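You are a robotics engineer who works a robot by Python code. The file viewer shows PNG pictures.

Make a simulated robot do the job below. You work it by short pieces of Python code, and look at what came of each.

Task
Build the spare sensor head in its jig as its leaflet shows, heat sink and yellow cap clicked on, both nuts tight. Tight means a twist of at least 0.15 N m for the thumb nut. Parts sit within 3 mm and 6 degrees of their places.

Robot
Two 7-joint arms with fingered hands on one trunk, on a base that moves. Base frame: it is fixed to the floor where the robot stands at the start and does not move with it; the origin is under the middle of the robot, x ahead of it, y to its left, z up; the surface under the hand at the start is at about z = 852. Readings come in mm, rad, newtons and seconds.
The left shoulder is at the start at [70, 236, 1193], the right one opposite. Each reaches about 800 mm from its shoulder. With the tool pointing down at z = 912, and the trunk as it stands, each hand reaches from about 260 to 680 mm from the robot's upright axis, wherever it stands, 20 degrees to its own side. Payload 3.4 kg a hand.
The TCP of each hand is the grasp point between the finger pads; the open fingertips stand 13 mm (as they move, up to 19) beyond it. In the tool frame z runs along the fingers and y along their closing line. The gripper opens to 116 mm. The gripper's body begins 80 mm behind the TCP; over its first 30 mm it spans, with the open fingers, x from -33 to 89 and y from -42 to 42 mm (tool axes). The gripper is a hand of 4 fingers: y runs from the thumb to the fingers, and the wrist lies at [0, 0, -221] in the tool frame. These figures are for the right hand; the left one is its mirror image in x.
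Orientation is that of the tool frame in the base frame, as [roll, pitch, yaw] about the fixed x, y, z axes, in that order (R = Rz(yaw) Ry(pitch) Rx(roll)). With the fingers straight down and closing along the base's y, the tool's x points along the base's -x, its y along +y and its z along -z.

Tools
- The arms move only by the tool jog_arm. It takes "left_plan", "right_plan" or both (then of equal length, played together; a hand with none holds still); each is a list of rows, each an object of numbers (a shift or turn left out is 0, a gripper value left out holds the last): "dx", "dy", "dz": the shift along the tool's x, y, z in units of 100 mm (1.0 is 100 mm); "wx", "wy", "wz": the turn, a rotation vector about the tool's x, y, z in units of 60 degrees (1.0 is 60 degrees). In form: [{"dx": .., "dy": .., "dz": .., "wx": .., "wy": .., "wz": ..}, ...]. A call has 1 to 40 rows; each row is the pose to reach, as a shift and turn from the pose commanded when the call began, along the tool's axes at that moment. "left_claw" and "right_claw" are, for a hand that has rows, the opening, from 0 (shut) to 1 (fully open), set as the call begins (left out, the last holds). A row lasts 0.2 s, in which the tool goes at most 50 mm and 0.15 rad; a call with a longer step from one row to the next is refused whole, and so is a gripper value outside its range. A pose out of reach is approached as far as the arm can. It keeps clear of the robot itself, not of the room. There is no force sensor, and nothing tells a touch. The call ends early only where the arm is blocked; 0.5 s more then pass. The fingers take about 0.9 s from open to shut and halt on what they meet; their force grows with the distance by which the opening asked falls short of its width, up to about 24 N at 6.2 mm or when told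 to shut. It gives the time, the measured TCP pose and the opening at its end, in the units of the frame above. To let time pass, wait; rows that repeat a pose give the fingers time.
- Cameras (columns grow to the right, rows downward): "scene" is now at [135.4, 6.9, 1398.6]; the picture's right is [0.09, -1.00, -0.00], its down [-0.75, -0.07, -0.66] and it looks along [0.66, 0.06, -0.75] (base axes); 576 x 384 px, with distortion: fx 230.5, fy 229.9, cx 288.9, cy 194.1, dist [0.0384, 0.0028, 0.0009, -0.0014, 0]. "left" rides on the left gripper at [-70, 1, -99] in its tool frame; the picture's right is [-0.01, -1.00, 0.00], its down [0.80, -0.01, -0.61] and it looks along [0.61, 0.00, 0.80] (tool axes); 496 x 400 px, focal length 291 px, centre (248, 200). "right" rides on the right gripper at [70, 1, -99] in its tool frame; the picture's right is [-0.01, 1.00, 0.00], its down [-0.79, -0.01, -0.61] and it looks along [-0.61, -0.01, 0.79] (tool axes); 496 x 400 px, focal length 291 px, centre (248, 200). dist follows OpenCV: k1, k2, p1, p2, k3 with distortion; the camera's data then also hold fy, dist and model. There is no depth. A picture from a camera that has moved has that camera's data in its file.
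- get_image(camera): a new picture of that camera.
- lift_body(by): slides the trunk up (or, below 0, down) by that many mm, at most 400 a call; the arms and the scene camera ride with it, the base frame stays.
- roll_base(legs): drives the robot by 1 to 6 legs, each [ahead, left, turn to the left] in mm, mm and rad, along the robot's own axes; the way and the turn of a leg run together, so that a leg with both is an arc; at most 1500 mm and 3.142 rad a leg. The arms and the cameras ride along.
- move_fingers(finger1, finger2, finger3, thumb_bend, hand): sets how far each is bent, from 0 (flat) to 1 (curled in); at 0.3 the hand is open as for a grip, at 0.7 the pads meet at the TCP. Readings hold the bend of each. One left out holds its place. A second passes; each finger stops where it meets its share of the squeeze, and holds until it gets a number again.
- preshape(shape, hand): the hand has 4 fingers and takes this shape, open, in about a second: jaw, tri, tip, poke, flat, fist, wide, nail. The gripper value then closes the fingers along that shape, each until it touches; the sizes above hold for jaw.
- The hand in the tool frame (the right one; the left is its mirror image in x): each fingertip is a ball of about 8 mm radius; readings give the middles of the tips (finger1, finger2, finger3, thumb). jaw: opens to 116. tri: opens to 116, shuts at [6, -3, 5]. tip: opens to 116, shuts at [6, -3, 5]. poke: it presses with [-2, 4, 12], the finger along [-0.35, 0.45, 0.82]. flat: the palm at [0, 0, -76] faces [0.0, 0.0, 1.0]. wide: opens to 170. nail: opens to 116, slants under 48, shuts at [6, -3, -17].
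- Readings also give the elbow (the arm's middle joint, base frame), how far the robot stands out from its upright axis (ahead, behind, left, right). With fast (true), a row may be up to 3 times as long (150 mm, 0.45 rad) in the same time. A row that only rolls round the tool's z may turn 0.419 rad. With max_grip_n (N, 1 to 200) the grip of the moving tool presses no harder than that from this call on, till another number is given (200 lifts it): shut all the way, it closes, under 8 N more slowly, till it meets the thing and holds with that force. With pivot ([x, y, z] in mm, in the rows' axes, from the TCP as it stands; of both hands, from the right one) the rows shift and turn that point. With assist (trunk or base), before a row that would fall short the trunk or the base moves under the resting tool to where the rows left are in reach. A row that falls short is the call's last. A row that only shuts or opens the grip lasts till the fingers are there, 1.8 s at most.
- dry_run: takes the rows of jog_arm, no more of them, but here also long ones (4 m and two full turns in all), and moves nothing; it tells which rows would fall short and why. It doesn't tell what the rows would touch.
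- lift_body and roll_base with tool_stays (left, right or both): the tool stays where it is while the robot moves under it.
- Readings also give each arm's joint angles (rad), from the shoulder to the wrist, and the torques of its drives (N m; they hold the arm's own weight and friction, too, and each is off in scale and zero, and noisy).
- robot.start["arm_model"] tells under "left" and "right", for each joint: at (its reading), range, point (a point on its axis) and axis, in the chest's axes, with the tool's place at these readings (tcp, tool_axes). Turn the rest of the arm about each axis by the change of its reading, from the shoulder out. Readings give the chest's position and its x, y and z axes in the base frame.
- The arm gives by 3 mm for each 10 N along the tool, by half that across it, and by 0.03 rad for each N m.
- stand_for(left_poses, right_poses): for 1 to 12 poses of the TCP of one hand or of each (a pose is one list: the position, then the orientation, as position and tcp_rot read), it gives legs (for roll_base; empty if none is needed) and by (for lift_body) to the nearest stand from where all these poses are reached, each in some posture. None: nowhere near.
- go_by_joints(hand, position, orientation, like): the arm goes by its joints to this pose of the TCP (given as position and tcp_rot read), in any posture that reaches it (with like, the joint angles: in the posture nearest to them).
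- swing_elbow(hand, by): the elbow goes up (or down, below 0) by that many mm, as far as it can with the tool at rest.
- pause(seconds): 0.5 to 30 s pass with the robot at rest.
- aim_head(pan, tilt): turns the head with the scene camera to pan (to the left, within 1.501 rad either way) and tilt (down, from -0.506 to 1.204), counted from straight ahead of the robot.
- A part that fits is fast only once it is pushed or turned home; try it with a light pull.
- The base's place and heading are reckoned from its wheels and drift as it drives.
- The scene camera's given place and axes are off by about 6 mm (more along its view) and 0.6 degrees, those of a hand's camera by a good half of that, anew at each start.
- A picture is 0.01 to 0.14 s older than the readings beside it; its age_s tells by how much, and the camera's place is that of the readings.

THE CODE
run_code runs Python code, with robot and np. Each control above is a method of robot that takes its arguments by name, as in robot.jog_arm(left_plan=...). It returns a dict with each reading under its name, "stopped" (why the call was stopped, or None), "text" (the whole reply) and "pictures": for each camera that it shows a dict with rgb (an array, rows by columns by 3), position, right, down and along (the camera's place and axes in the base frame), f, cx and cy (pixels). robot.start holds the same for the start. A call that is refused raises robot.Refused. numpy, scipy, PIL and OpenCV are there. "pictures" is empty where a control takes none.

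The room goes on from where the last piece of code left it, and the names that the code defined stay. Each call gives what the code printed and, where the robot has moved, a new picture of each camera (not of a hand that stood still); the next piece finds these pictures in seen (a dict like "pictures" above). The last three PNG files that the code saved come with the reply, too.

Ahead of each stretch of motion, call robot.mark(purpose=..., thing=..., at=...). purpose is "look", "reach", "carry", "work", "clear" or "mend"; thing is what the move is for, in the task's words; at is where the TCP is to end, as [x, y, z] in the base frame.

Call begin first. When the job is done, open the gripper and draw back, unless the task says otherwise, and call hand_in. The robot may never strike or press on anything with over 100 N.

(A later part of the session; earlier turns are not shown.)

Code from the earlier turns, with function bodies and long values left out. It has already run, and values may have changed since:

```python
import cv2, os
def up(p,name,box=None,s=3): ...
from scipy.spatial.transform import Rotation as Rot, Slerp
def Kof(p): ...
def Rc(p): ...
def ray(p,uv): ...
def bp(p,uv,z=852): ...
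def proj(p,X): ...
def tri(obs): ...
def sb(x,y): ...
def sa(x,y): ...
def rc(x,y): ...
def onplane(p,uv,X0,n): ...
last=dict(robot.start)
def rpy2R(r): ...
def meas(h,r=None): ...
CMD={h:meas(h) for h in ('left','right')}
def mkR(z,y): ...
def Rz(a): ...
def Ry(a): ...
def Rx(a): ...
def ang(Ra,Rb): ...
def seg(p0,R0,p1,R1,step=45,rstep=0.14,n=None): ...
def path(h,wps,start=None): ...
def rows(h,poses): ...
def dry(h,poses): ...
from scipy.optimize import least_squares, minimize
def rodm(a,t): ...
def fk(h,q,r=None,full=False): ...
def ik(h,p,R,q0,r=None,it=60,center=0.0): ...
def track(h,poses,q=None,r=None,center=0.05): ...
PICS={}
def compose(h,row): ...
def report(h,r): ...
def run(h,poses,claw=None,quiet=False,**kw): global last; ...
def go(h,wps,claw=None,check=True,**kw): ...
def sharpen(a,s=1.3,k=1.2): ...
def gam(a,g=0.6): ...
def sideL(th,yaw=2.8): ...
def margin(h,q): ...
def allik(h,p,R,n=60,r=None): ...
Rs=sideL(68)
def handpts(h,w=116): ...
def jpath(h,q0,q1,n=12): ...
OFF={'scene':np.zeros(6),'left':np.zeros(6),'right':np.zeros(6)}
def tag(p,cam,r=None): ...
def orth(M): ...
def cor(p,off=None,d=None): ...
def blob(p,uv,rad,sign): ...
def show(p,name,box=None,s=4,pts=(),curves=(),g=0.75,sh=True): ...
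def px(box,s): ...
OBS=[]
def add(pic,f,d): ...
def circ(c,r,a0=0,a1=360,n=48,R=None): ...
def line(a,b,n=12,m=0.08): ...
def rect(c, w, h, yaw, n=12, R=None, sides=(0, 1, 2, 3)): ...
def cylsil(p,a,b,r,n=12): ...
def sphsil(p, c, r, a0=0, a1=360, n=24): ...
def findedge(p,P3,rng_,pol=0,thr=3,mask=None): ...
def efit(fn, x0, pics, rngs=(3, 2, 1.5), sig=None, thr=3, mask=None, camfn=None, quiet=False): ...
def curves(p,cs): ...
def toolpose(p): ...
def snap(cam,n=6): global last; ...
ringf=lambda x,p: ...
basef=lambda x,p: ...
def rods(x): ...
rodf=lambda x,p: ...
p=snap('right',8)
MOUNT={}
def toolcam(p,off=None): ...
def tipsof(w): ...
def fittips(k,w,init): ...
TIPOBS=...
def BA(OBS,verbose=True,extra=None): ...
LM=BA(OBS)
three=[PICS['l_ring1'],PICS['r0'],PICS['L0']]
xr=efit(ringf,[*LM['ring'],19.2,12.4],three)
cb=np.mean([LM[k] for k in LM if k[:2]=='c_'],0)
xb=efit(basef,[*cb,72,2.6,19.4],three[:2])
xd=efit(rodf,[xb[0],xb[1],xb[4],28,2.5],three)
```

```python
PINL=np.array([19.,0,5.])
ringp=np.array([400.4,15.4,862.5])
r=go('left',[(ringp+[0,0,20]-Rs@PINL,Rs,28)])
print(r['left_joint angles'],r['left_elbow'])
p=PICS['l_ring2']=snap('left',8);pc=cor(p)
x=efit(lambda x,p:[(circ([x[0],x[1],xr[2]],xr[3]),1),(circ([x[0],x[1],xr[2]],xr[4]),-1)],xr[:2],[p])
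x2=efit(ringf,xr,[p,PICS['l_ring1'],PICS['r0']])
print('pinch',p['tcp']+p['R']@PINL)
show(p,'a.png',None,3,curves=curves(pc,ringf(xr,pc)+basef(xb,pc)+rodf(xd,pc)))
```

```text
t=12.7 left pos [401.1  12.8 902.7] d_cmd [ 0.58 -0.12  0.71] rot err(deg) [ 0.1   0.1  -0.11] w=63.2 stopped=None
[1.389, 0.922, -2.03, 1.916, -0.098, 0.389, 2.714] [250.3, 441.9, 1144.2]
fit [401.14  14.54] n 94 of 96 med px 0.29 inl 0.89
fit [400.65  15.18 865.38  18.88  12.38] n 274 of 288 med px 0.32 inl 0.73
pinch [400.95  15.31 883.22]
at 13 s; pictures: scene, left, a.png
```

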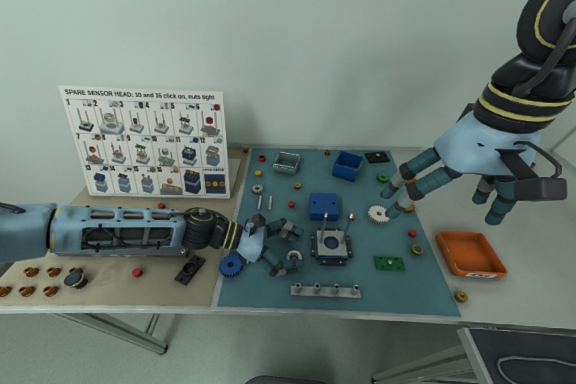

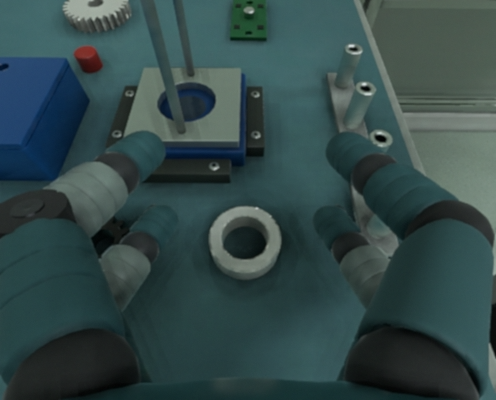

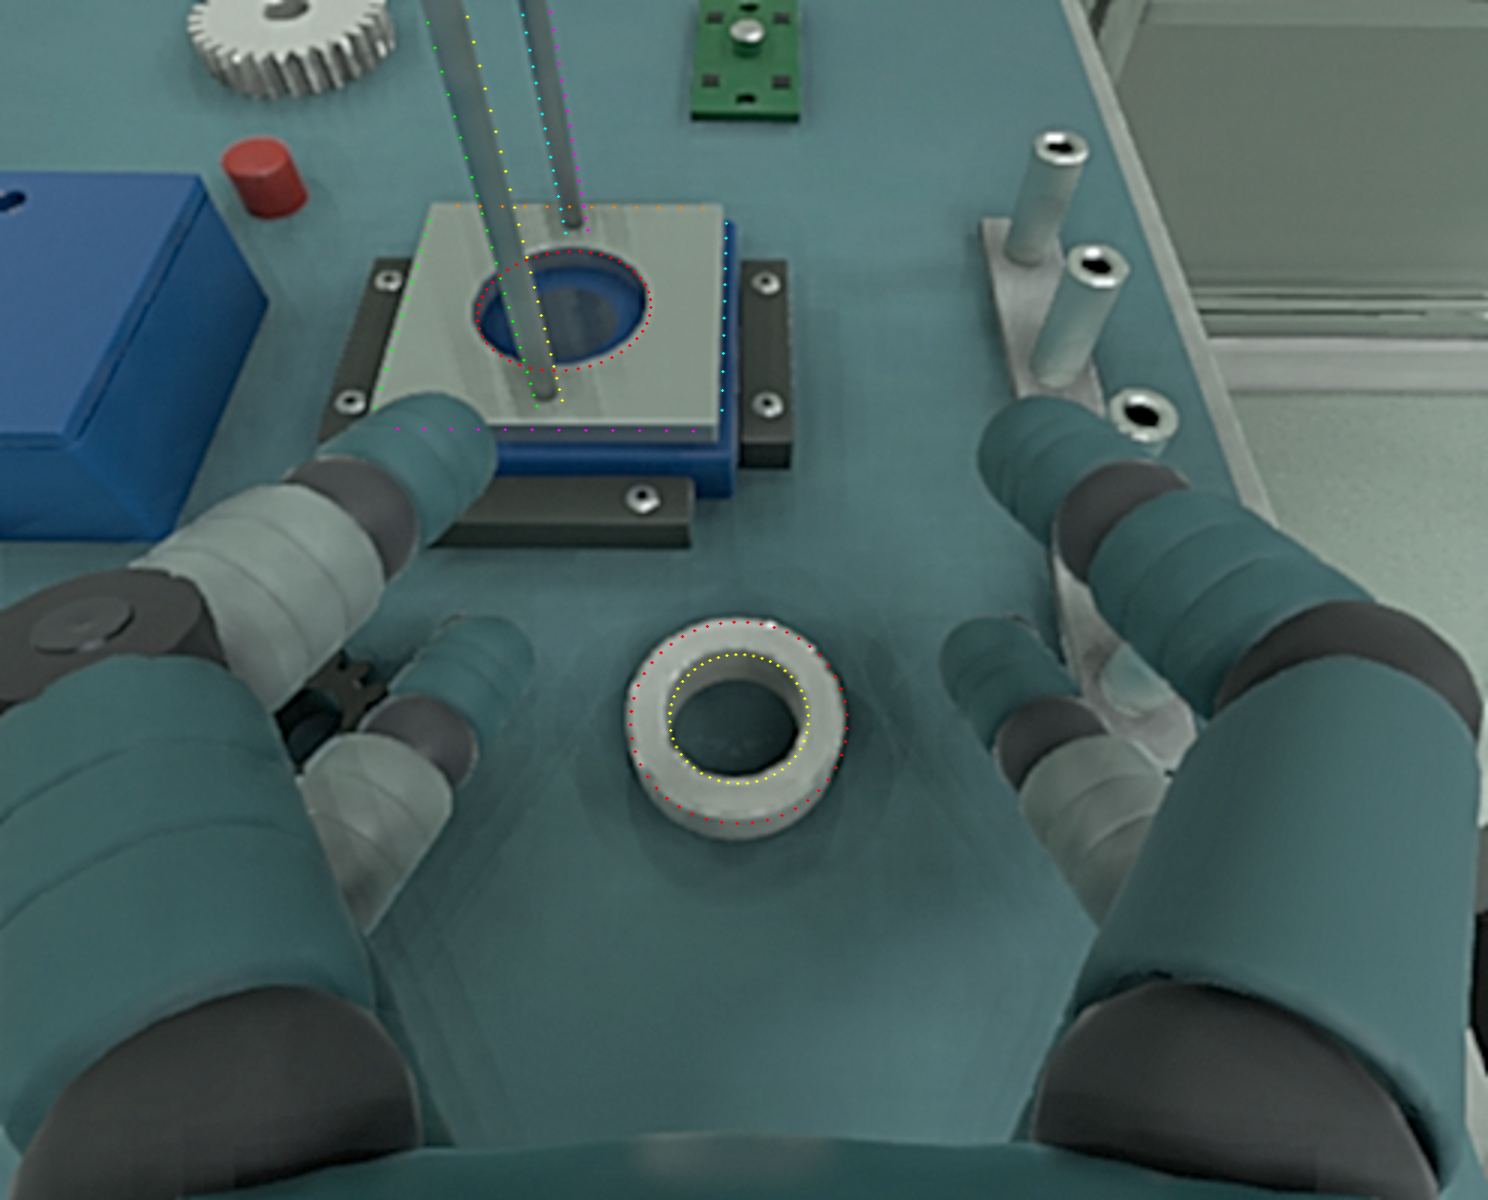

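```python
JIG=dict(c=np.array([444.2,-77.35]),yaw=2.5,ztop=872.8,w=71.3,rr=19.2,rod=27.7,rodr=2.6)
def jigmodel(p,plate=True,recess=True,zr=(878,975)):
    J=JIG;c=[*J['c'],J['ztop']];o=[]
    if plate: o+=[(k,1) for k in rect(c,J['w'],J['w'],J['yaw'],16)]
    if recess: o+=[(circ(c,J['rr']),-1)]
    o+=[(k,0) for q in rods([*J['c'],J['yaw'],J['rod']]) for k in cylsil(p,q+[0,0,zr[0]],q+[0,0,zr[1]],J['rodr'],20)]
    return o
def fingermask(p,P3,E):
    # False where the camera's own fingers hide the picture
    return ~p['fm'][np.clip(E[:,1].round().astype(int),0,399),np.clip(E[:,0].round().astype(int),0,495)] if 'fm' in p else np.ones(len(E),bool)
def mkmask(p,tips=None):
    q=toolcam(p);m=np.zeros((400,496),np.uint8)
    for t in (p['tips'] if tips is None else tips):
        sy=np.sign(t[1]);sx=np.sign(t[0])
        chain=[(t,8.5),(t+[0,sy*10,-17],10),(np.array([sx*19,sy*(abs(t[1])*.45+40),-42]),12.5),(np.array([sx*19,sy*30,-76]),13)]
        for (a,ra),(b,rb_) in zip(chain,chain[1:]):
            for s in np.linspace(0,1,6):
                cv2.fillPoly(m,[proj(q,sphsil(q,a+(b-a)*s,ra+(rb_-ra)*s)).round().astype(np.int32)],1)
    m[375:]=1;p['fm']=m>0
def locate(p,model=jigmodel,rngs=(4,2.5,1.5),sig=(.7,.7,.7,.002,.002,.002)):
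    mkmask(p)
    d=efit(lambda x,c:model(c),np.zeros(6),[p],rngs,sig=sig,mask=fingermask,camfn=lambda x,i:cor(p,None,x),quiet=False)
    p['delta']=d;print(' delta',d[:3],np.degrees(d[3:]));return cor(p)
def truetool(p):
    pc=cor(p);q=toolcam(p);R=Rc(pc)@Rc(q).T;return pc['position']-R@q['position'],R
pc=locate(p)
x=efit(lambda x,p:[(circ([x[0],x[1],xr[2]],xr[3]),1),(circ([x[0],x[1],xr[2]],xr[4]),-1)],xr[:2],[p])
t,R=truetool(p);pin=t+R@PINL;print('true pinch',pin,'cmd pinch',CMD['left'][0]+Rs@PINL)
goal=np.array([x[0],x[1],862.7]);print(goal-pin)
r=go('left',[(CMD['left'][0]+goal-pin,Rs,11)],claw=0.45)
p=PICS['l_ring3']=snap('left',6);pc=locate(p)
x=efit(lambda x,p:[(circ([x[0],x[1],xr[2]],xr[3]),1),(circ([x[0],x[1],xr[2]],xr[4]),-1)],xr[:2],[p])
t,R=truetool(p);pin=t+R@PINL;print('true pinch',pin,r['left_bend'],r['left_fingertips'])
show(p,'a.png',None,3,curves=curves(pc,ringf(xr,pc)+jigmodel(pc)))
```

```text
fit [-0.67  1.31 -1.04 -0.   -0.   -0.  ] n 140 of 192 med px 0.15 inl 0.94
 delta [-0.67  1.31 -1.04] [-0.17 -0.07 -0.1 ]
fit [400.49  15.75] n 95 of 96 med px 0.24 inl 0.91
true pinch [400.16  16.01 882.76] cmd pinch [400.4  15.4 882.5]
[  0.33  -0.26 -20.06]
t=13.6 left pos [401.3  13.5 882.7] d_cmd [0.45 0.84 0.77] rot err(deg) [ 0.1   0.1  -0.11] w=49.5 stopped=None
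fit [-1.28  1.04 -0.82 -0.   -0.    0.  ] n 133 of 192 med px 0.16 inl 0.9
 delta [-1.28  1.04 -0.82] [-0.24 -0.11  0.06]
fit [400.41  15.8 ] n 90 of 96 med px 0.25 inl 0.8
true pinch [400.37  16.27 862.62] [0.53, 0.53, 0.53, 0.53] [[-18.6, 31.9, 3.9], [19.0, 32.2, 4.3], [18.8, -31.4, 4.4], [-18.8, -33.4, 5.1]]
at 14 s; pictures: scene, left, a.png
```

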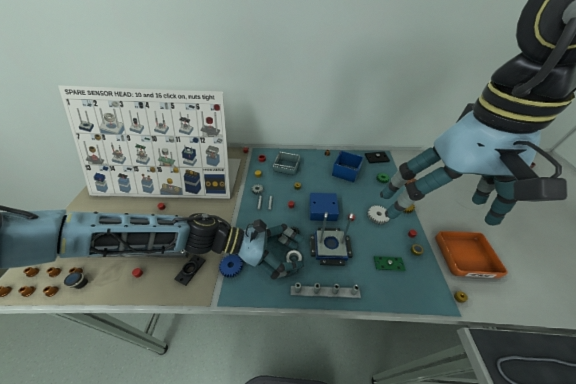

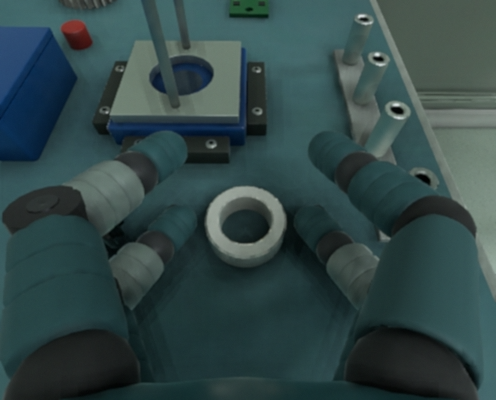

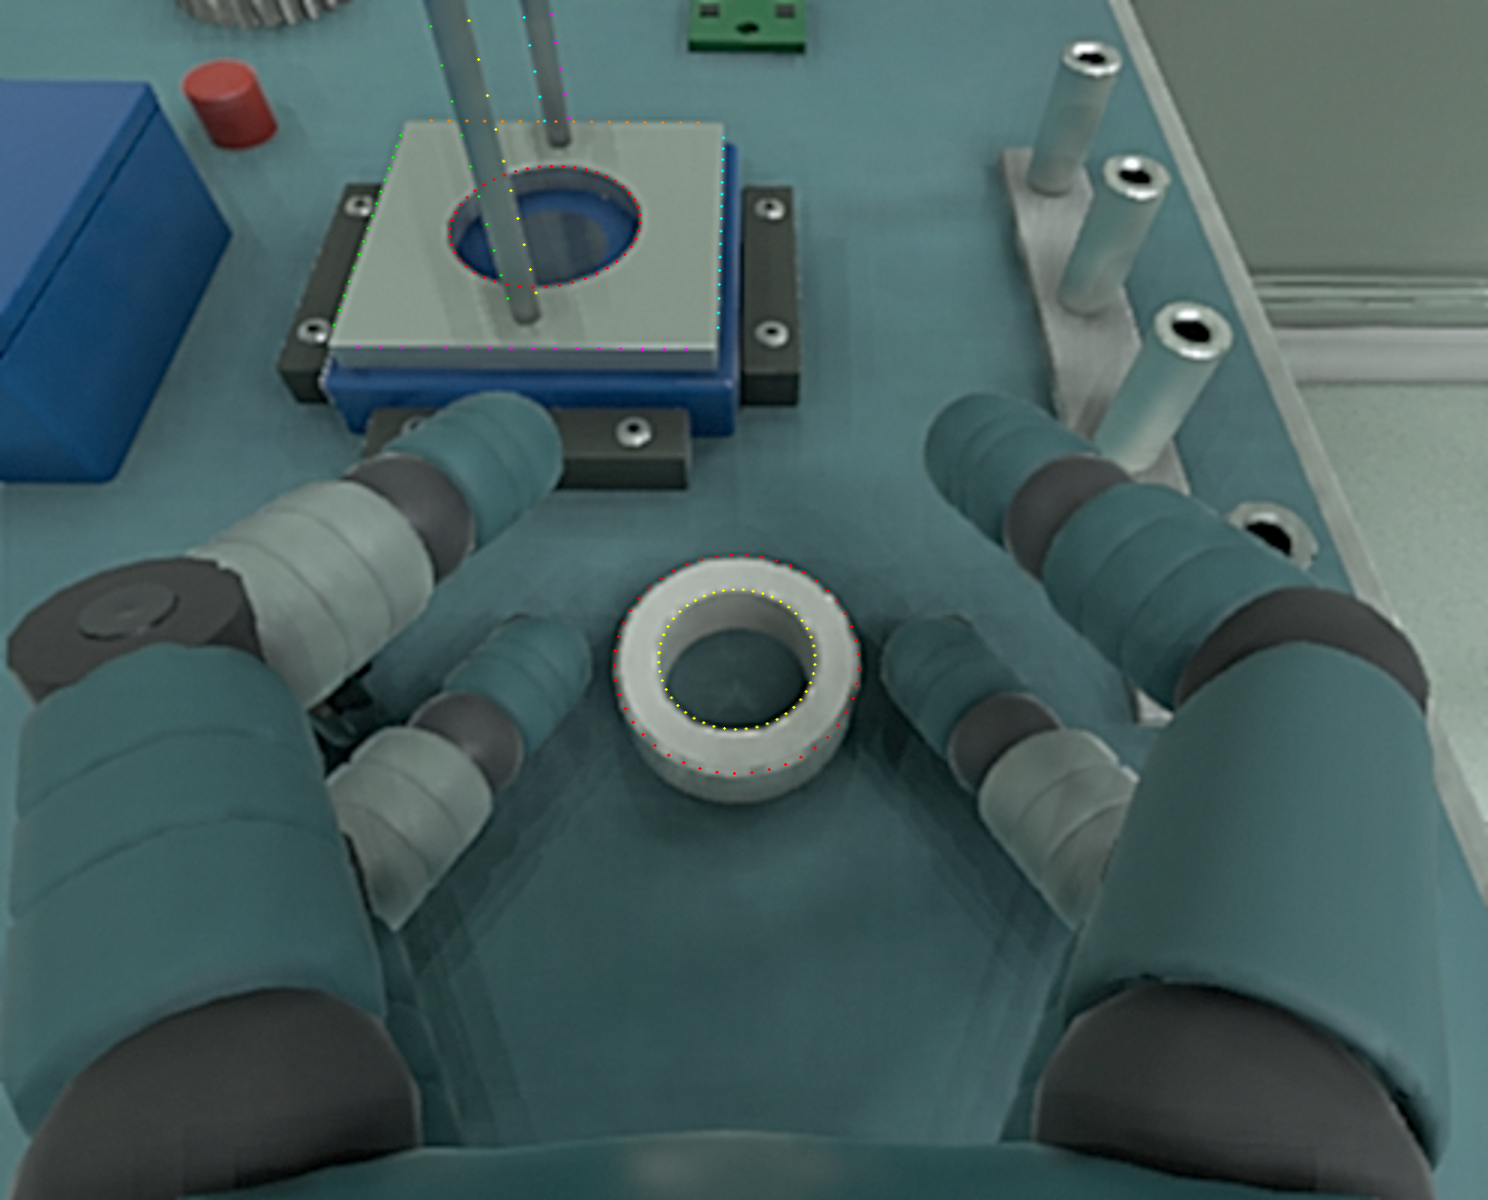

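```python
def fingers(h,**kw):
    global last
    r=robot.move_fingers(hand=h,**kw);last=r;report(h,r);print(r[h+'_bend'],r[h+'_fingertips']);return r
r=fingers('left',finger2=0.7,finger3=0.7)
print(r['text'])
p=PICS['l_ring4']=snap('left',6);pc=locate(p)
x=efit(lambda x,p:[(circ([x[0],x[1],xr[2]],xr[3]),1),(circ([x[0],x[1],xr[2]],xr[4]),-1)],xr[:2],[p])
show(p,'a.png',(150,130,350,300),6,curves=curves(pc,ringf(xr,pc)))
```

```text
t=14.7 left pos [401.3  13.6 883.2] d_cmd [0.45 0.94 1.27] rot err(deg) [ 0.16  0.06 -0.06] w=52.5 stopped=None
[0.52, 0.58, 0.58, 0.52] [[-19.1, 33.7, 3.9], [19.5, 24.7, 7.9], [19.0, -25.5, 8.0], [-18.8, -33.4, 5.1]]
time_s: 14.7
left_position: [401.3, 13.6, 883.2]
left_tcp_rot: [-3.139, 1.184, 1.621]
left_grip_width: 52.5
left_shape: fingers
left_bend: [0.52, 0.58, 0.58, 0.52]
left_fingertips: [[-19.1, 33.7, 3.9], [19.5, 24.7, 7.9], [19.0, -25.5, 8.0], [-18.8, -33.4, 5.1]]
left_joint angles: [1.319, 0.899, -2.005, 1.864, -0.087, 0.401, 2.662]
left_joint torques: [8.67, 0.73, 6.12, 2.01, 0.19, 0.24, 0.04]
left_elbow: [251.2, 433.7, 1133.3]
right_position: [364.9, -188.4, 1134.8]
right_tcp_rot: [3.139, 0.0, -3.141]
right_grip_width: 115.9
right_shape: jaw
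right_bend: [0.3, 0.3, 0.3, 0.3]
right_fingertips: [[19.6, 65.6, 4.5], [-19.5, 66.4, 4.9], [-19.2, -66.0, 4.9], [18.8, -65.9, 5.0]]
right_joint angles: [-0.173, 2.525, 0.557, 2.093, -0.637, 1.3, 2.327]
right_joint torques: [5.94, 2.52, 3.29, -3.51, 0.1, 0.05, 0.02]
right_elbow: [129.3, -381.7, 1416.8]
trunk travel left (down, up): [-700.0, 240.0]
robot x, y, heading: [0.1, 1.8, -0.003]
stands out: [465.0, 263.0, 507.0, 455.0]
chest position: [2.7, -0.5, 1191.2]
chest axes: [[1.0, 0.0, -0.002], [0.0, 1.0, -0.0002], [0.002, 0.0002, 1.0]]
head pan, tilt: [0.087, 0.843]
fit [-1.25  1.01 -0.79 -0.   -0.    0.  ] n 134 of 192 med px 0.16 inl 0.9
 delta [-1.25  1.01 -0.79] [-0.18 -0.12  0.02]
fit [400.49  14.69] n 82 of 96 med px 0.27 inl 0.89
at 15 s; pictures: scene, a.png
```

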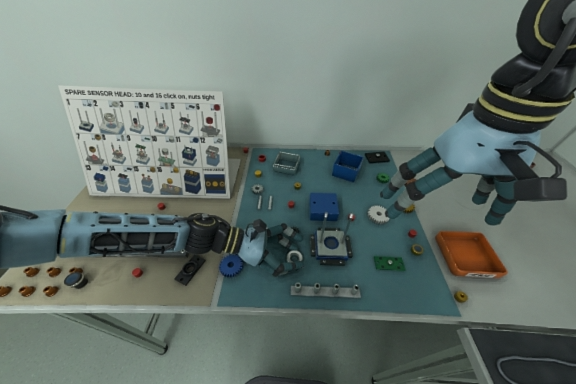

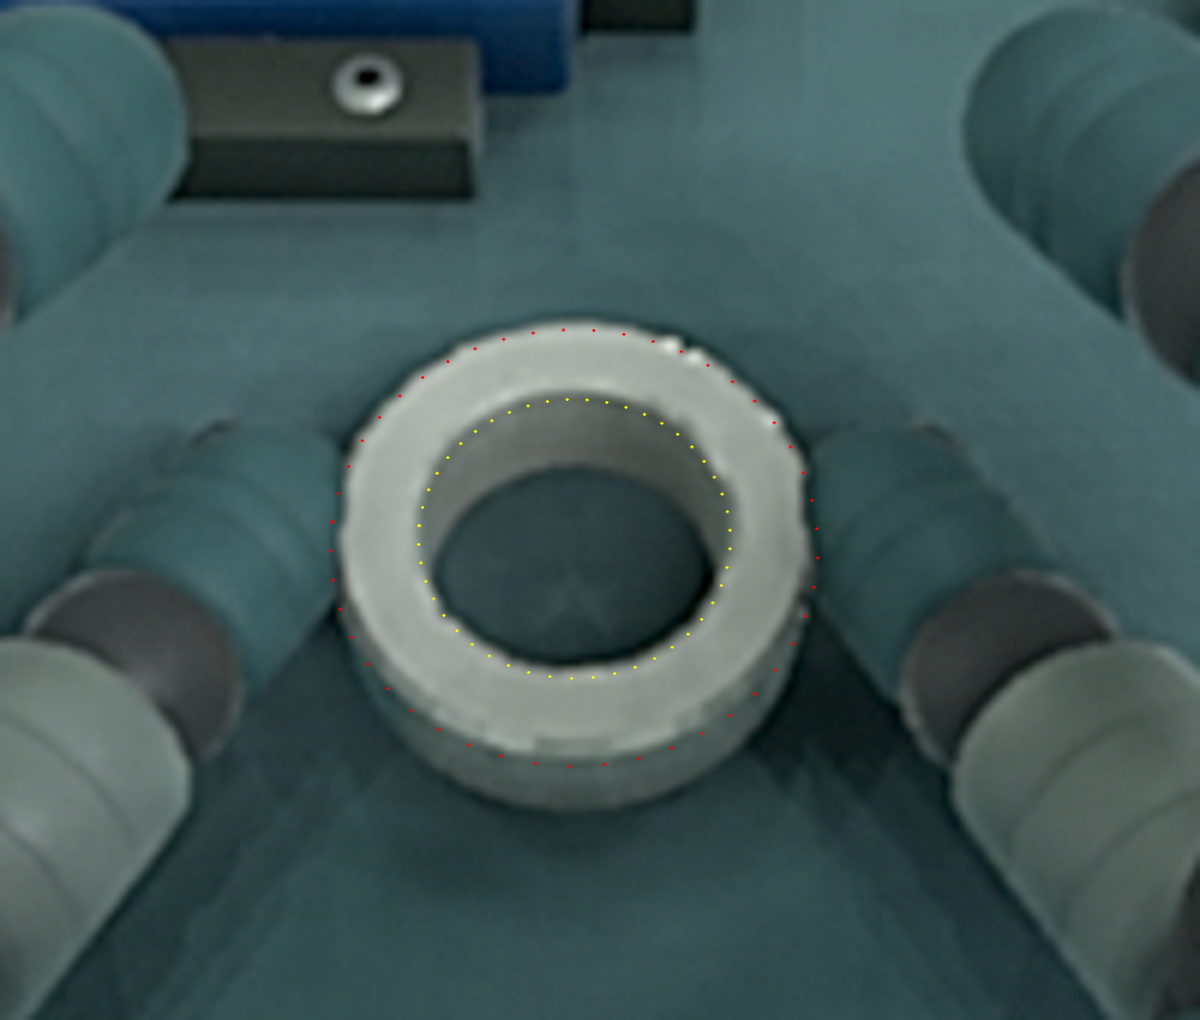

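```python
robot.mark(purpose='carry',thing='ring (step 2)',at=(np.array([444.2,-77.4,880])-Rs@PINL).tolist())
r=go('left',[(CMD['left'][0]+[0,0,30],Rs,12)])
print(r['left_bend'],r['left_fingertips'])
p=PICS['l_ring5']=snap('left',6);pc=locate(p)
def tiltR(a,b): return Rot.from_rotvec(np.radians([a,b,0])).as_matrix()
def heldring(x,p):
    R=tiltR(x[3],x[4]);c=x[:3];b=c-R[:,2]*13
    return [(circ(c,19.0,180,360,24,R),1),(circ(c,12.2,R=R),-1),(circ(b,19.0,35,145,20,R),1),(circ(b,11.8,215,325,16,R),-1)]
pc4=cor(PICS['l_ring4']);x4=efit(heldring,[400.5,14.7,865.1,0,0],[PICS['l_ring4']],sig=[3,3,3,10,10])
x5=efit(heldring,x4+[0,0,30,0,0],[p],sig=[3,3,3,10,10])
show(p,'a.png',(150,130,350,300),6,curves=curves(pc,heldring(x5,pc)))
print(np.abs(p['rgb'][180:270,200:290].astype(int)-PICS['l_ring4']['rgb'][180:270,200:290]).mean())
```

```text
t=16.0 left pos [400.3  12.4 912.1] d_cmd [-0.55 -0.26  0.17] rot err(deg) [ 0.16  0.11 -0.11] w=52.5 stopped=None
[0.52, 0.58, 0.58, 0.52] [[-19.1, 33.7, 3.9], [19.5, 24.7, 7.9], [19.0, -25.5, 8.0], [-18.8, -33.4, 5.1]]
fit [-0.78  1.56  0.2  -0.   -0.   -0.  ] n 148 of 192 med px 0.14 inl 0.91
 delta [-0.78  1.56  0.2 ] [-0.14 -0.08 -0.03]
fit [400.49  14.59 864.96  -2.4    0.13] n 104 of 108 med px 0.19 inl 0.78
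fit [400.28  13.36 893.93  -2.14  -0.59] n 95 of 108 med px 0.21 inl 0.87
15.459053497942387
at 16 s; pictures: scene, left, a.png
```

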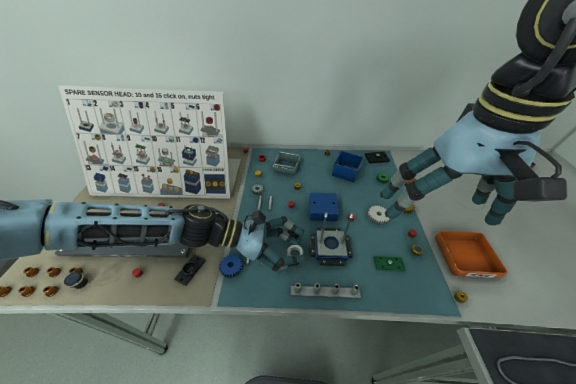

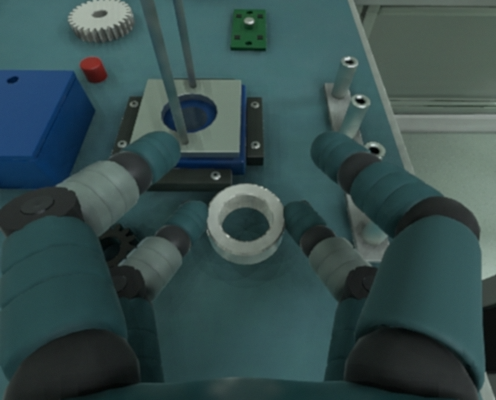

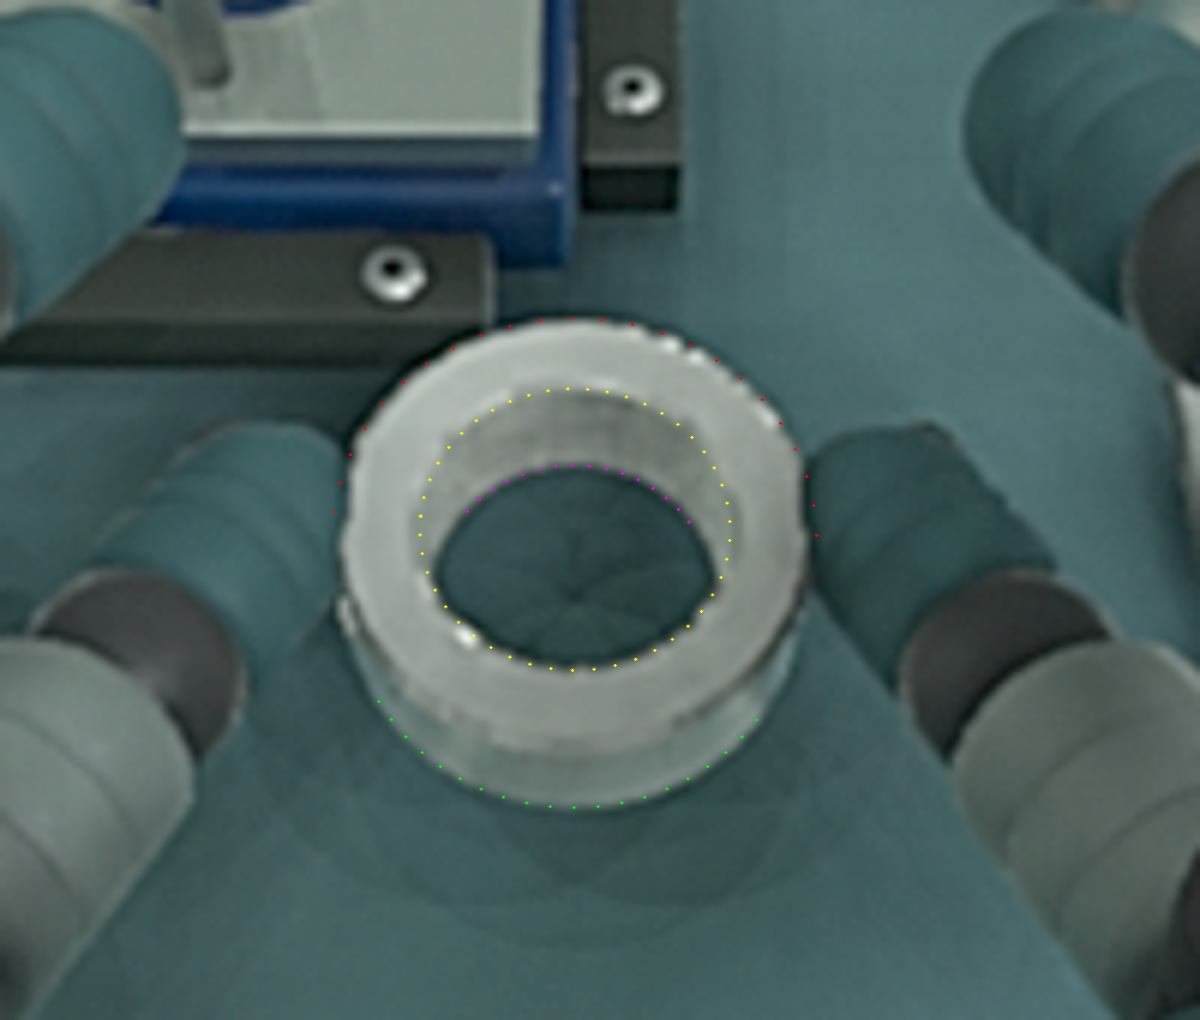

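```python
def intool(p,X):
    t,R=truetool(p);return R.T@(np.array(X)-t)
HELD=intool(PICS['l_ring4'],[400.49,14.65,865.1]);print(HELD)
def at(X,R,held=None): return np.array(X,float)-R@(HELD if held is None else held)
C=JIG['c']
r=go('left',[(at([415,12,960],Rs),Rs,35),(at([432,2,1005],Rs),Rs,28),(at([441,-20,1023],Rs),Rs,30),(at([444,-62,1026],Rs),Rs,25),(at([*C,1022],Rs),Rs,10),(at([*C,1012],Rs),Rs,8),(at([*C,905],Rs),Rs,22),(at([*C,891],Rs),Rs,8)])
print(r['left_joint angles'],r['left_bend'])
p=PICS['l_ring6']=snap('left',6)
pc=locate(p,lambda c:jigmodel(c,recess=False,zr=(900,975)))
t,R=truetool(p);X=t+R@HELD;print('ring top',X)
show(p,'a.png',(130,100,370,320),6,curves=curves(pc,ringf([*X,19,12.2],pc)+jigmodel(pc)))
```

```text
[16.41 -0.    5.95]
t=20.6 left pos [443.8 -77.1 910.2] d_cmd [-0.43  0.88  1.75] rot err(deg) [ 0.06 -0.27 -0.29] w=52.3 stopped=None
[1.482, 0.541, -2.103, 1.681, 0.34, 0.332, 2.487] [0.52, 0.58, 0.58, 0.52]
fit [-1.33  1.25  0.48  0.    0.   -0.  ] n 68 of 144 med px 0.11 inl 0.88
 delta [-1.33  1.25  0.48] [ 0.02  0.08 -0.08]
ring top [443.04 -76.36 892.62]
at 21 s; pictures: scene, left, a.png
```

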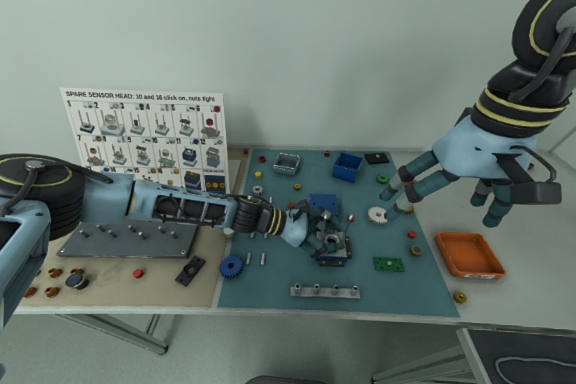

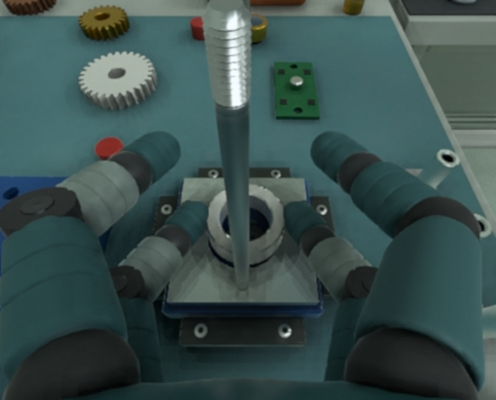

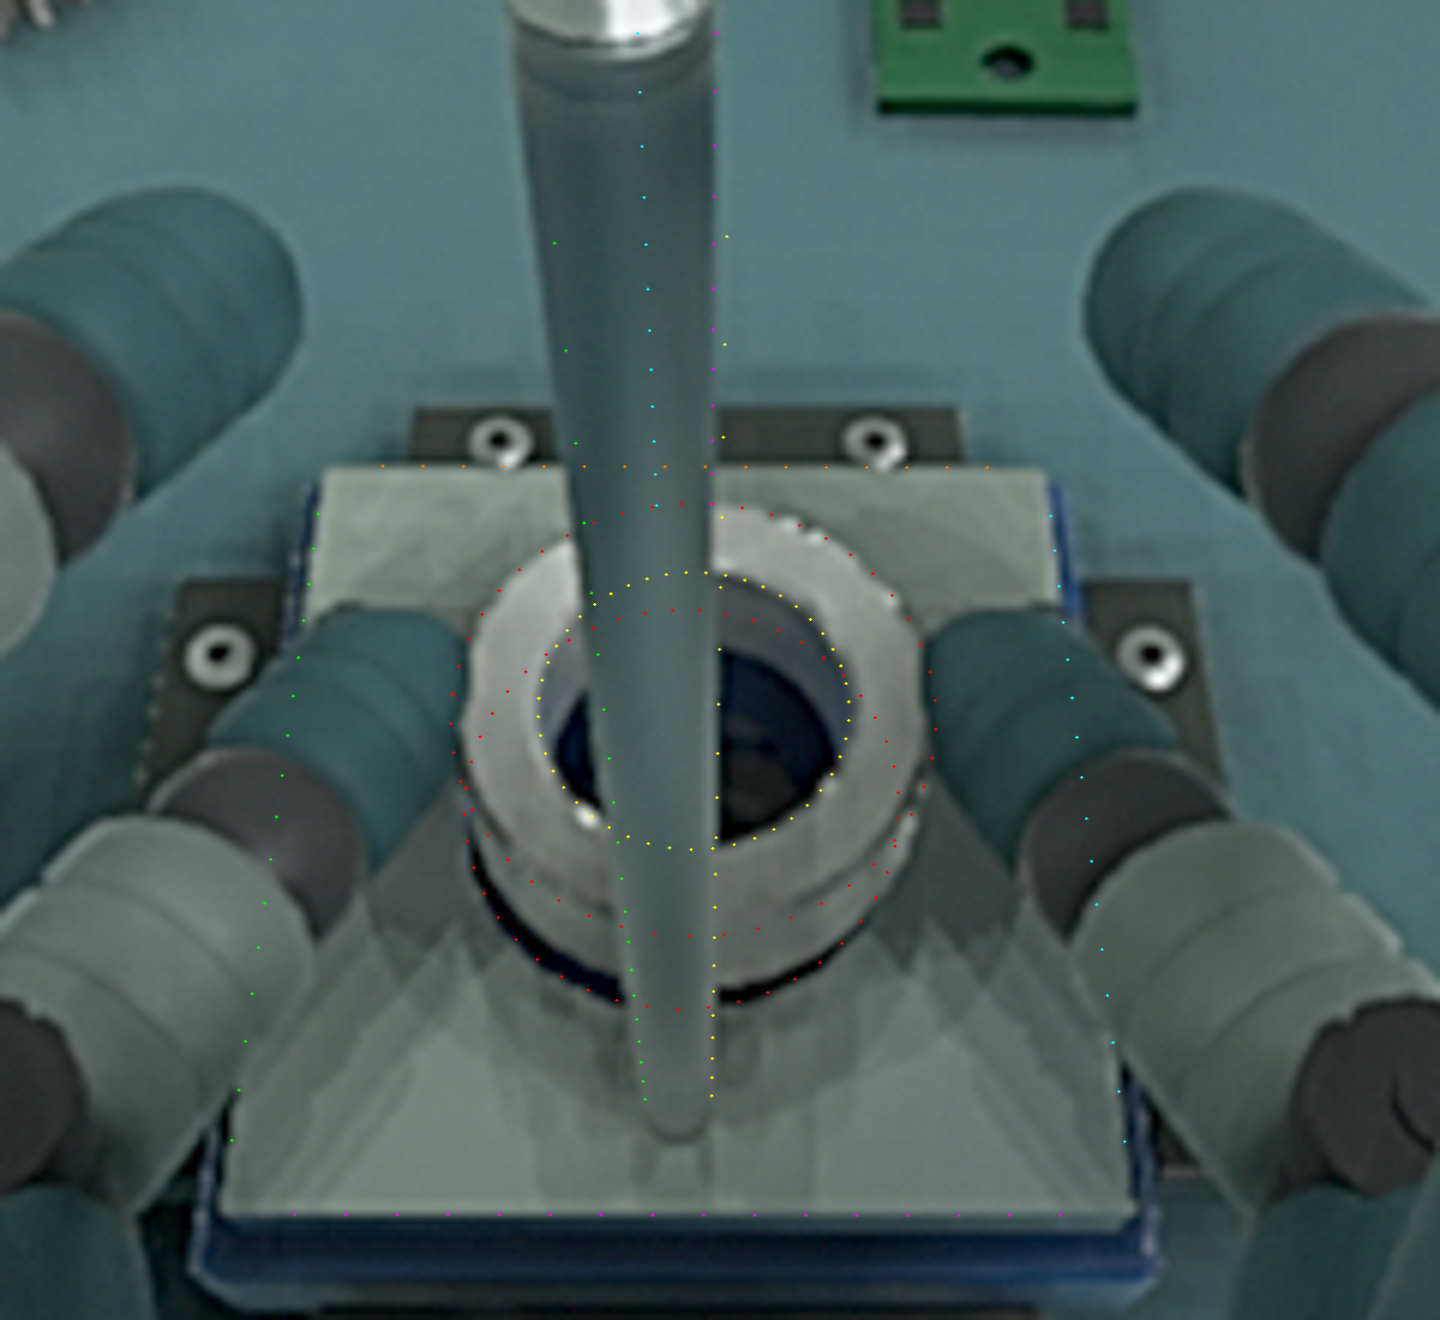

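```python
def screws(c,yaw,a,b,z):
    M=Rz(yaw);return {k:np.array([c[0],c[1],z])+M@np.array([u,v,0]) for k,(u,v) in dict(s_fl=(a,b),s_fr=(a,-b),s_nl=(-a,b),s_nr=(-a,-b),s_lf=(b,a),s_ln=(-b,a),s_rf=(b,-a),s_rn=(-b,-a)).items()}
def jm(g,p,plate=True,recess=True,zr=(878,975),rodsel=(0,1),scr=None):
    c=[g[0],g[1],g[3]];o=[]
    if plate: o+=[(k,1) for k in rect(c,g[4],g[4],g[2],16)]
    if recess: o+=[(circ(c,g[5]),-1)]
    rq=rods([g[0],g[1],g[2],g[6]])
    for i in rodsel: o+=[(k,0) for k in cylsil(p,rq[i]+[0,0,zr[0]],rq[i]+[0,0,zr[1]],g[7],16)]
    for k,s in screws(g[:2],g[2],g[8],g[9],g[10]).items():
        if scr is None or k in scr: o.append((circ(s,g[11],n=13),1))
    return o
G=np.array([444.2,-77.35,2.5,872.8,71.3,19.2,27.7,2.6,46.1,20,861.5,3.1])
OPT={'l_ring1':dict(scr=['s_nr','s_nl','s_ln','s_lf','s_fl']),'l_ring2':dict(scr=['s_nr','s_nl','s_ln','s_fl','s_fr']),'l_ring3':dict(scr=['s_nr','s_nl','s_ln','s_fl']),
 'l_ring5':dict(scr=['s_nr','s_nl','s_ln','s_fl','s_fr']),'l_ring6':dict(recess=False,rodsel=(0,),scr=['s_ln','s_lf','s_nr','s_fr']),'r0':dict(scr=['s_nr','s_nl','s_ln','s_rn','s_rf','s_fr','s_fl']),'r0b':dict(scr=['s_nr','s_nl','s_ln','s_rn','s_rf','s_fr','s_fl']),'L0':dict(scr=['s_ln','s_nl','s_nr'],recess=False)}
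def joint(OPT,G):
    ks=list(OPT);pl=[PICS[k] for k in ks]
    for k in ks:
        PICS[k]['key']=k
        if 'tips' in PICS[k]: mkmask(PICS[k])
    n=len(G);D0=np.concatenate([p.get('delta') if p.get('delta') is not None else np.zeros(6) for p in pl])
    x0=np.r_[G,OFF['left'],OFF['right'],D0]
    mu=np.r_[G,OFF0['left'],OFF0['right'],0*D0]
    sg=np.r_[[3]*n,[.35,.35,.9,.002,.002,.003]*2,[.6,.6,.6,.0015,.0015,.0015]*len(ks)]*.45
    camfn=lambda x,i:cor(pl[i],x[n:n+6] if pl[i]['cam']=='left' else x[n+6:n+12],x[n+12+6*i:n+18+6*i])
    x=efit2(lambda x,p:jm(x[:n],p,**OPT[p['key']]),x0,pl,(2.5,1.5),sig=sg,mu=mu,mask=fingermask,camfn=camfn,quiet=True)
    OFF['left']=x[n:n+6].copy();OFF['right']=x[n+6:n+12].copy()
    for c in('left','right'): print(c,OFF[c][:3],np.degrees(OFF[c][3:]))
    for i,p in enumerate(pl): p['delta']=x[n+12+6*i:n+18+6*i].copy();print(ks[i],p['delta'][:3],np.degrees(p['delta'][3:]))
    print(x[:n]);return x[:n]
def efit2(fn,x0,pics,rngs=(3,2,1.5),sig=None,mu=None,thr=3,mask=None,camfn=None,quiet=False):
    x=np.array(x0,float);mu=x.copy() if mu is None else np.array(mu,float);C=[cor(p) for p in pics]
    cam=lambda x,i:C[i] if camfn is None else camfn(x,i)
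    for rg in rngs:
        ED=[]
        for i in range(len(pics)):
            p=cam(x,i);mk=None if mask is None else (lambda P3,E,p=p:mask(p,P3,E))
            ed=[findedge(p,c,rg,pol,thr,mk) for c,pol in fn(x,p)];ED.append([np.concatenate([e_[j] for e_ in ed]) for j in range(3)])
        def f(x):
            o=[]
            for i in range(len(pics)):
                p=cam(x,i);uv=proj(p,np.vstack([c for c,_ in fn(x,p)]));E,n,ok=ED[i]
                o.append((((uv-E)*n).sum(1)/.3)[ok])
            o=np.concatenate(o);o=np.sign(o)*np.sqrt(np.log1p(o*o))
            return o if sig is None else np.r_[o,(x-mu)/np.array(sig,float)]
        s=least_squares(f,x,x_scale='jac',max_nfev=25);x=s.x
    r_=f(x)[:None if sig is None else -len(x)];r_=np.sqrt(np.expm1(r_*r_))*.3
    if not quiet: print('fit',x,'n',len(r_),'of',sum(len(E[0]) for E in ED),'med px',np.median(r_).round(2),'inl',(r_<.6).mean().round(2))
    return x
efit=efit2
OFF0={k:v.copy() for k,v in OFF.items()}
import time;t0=time.time()
PICS['r0b']['delta']=np.zeros(6)
HELDcam=(np.array([400.49,14.65,865.1])-cor(PICS['l_ring4'])['position'])@Rc(cor(PICS['l_ring4']))
G=joint(OPT,G);print(time.time()-t0)
p=PICS['l_ring6'];pc=cor(p);X=pc['position']+Rc(pc)@HELDcam;print('ring top',X,'err',X[:2]-G[:2])
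show(p,'a.png',(130,100,370,350),5,curves=curves(pc,ringf([*X,18.7,12.2],pc)+jm(G,pc)))
```

```text
left [ 1.17 -3.04 -1.85] [ 0.07 -0.09  0.46]
right [0.13 0.24 0.45] [-0.16  0.09 -0.13]
l_ring1 [ 0.38 -0.13 -0.02] [ 0.01 -0.08  0.  ]
l_ring2 [ 0.2   0.17 -0.59] [-0.01  0.02 -0.01]
l_ring3 [-0.05 -0.1  -0.24] [-0.04  0.    0.03]
l_ring5 [0.18 0.47 0.4 ] [-0.03  0.01  0.03]
l_ring6 [-1.04  0.4   0.29] [ 0.01 -0.01 -0.03]
r0 [ 0.09 -0.09  0.16] [-0.01 -0.03  0.  ]
r0b [ 0.21 -0.33 -0.05] [-0.02 -0.   -0.02]
L0 [ 0.   -0.36 -0.07] [-0.04 -0.03 -0.01]
[444.78 -77.88   2.38 873.73  71.15  19.22  27.57   2.7   46.08  19.99 863.41   3.24]
15.244900226593018
ring top [443.48 -77.12 892.93] err [-1.3   0.76]
at 21 s; pictures: a.png
```

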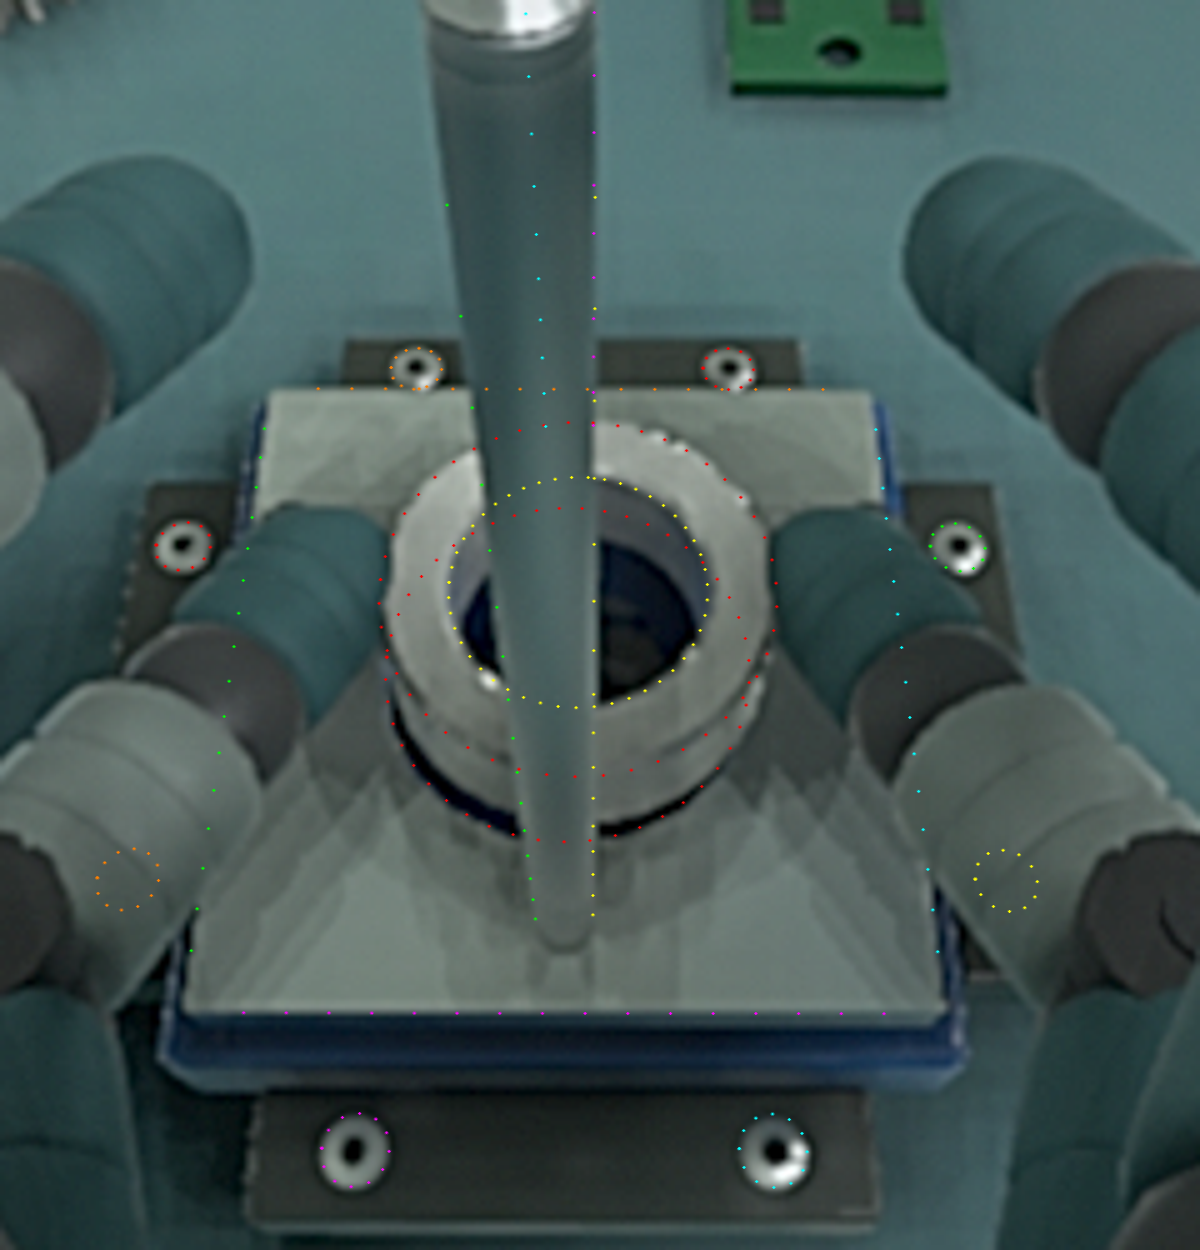

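```python
def loc(p,rngs=(3.5,2,1.5),sig=(.4,.4,.4,.001,.001,.001),model=None,**opt):
    if 'tips' in p and 'fm' not in p: mkmask(p)
    d=efit((lambda x,c:jm(G,c,**opt)) if model is None else (lambda x,c:model(c)),np.zeros(6),[p],rngs,sig=sig,mask=fingermask,camfn=lambda x,i:cor(p,None,x))
    p['delta']=d;print(' delta',d[:3],np.degrees(d[3:]));return cor(p)
def nudge(h,d,step=8,claw=None,R=None,**kw): return go(h,[(CMD[h][0]+np.array(d,float),R,step)],claw,check=False,**kw)
r=nudge('left',[1.3,-.8,-4.5],3)
p=PICS['l_ring7']=snap('left',6);pc=loc(p,**OPT['l_ring6'])
X=pc['position']+Rc(pc)@HELDcam;print('ring top',X,'err',X[:2]-G[:2])
show(p,'a.png',(170,160,330,300),8,curves=curves(pc,ringf([*X,18.7,12.2],pc)+jm(G,pc)))
```

```text
t=21.5 left pos [445.2 -78.1 905. ] d_cmd [-0.33  0.68  1.05] rot err(deg) [ 0.06 -0.23 -0.39] w=52.3 stopped=None
fit [-1.27 -0.64  0.07 -0.    0.    0.  ] n 121 of 148 med px 0.21 inl 0.77
 delta [-1.27 -0.64  0.07] [-0.05  0.14  0.05]
ring top [444.51 -77.65 888.02] err [-0.27  0.24]
at 22 s; pictures: scene, left, a.png
```

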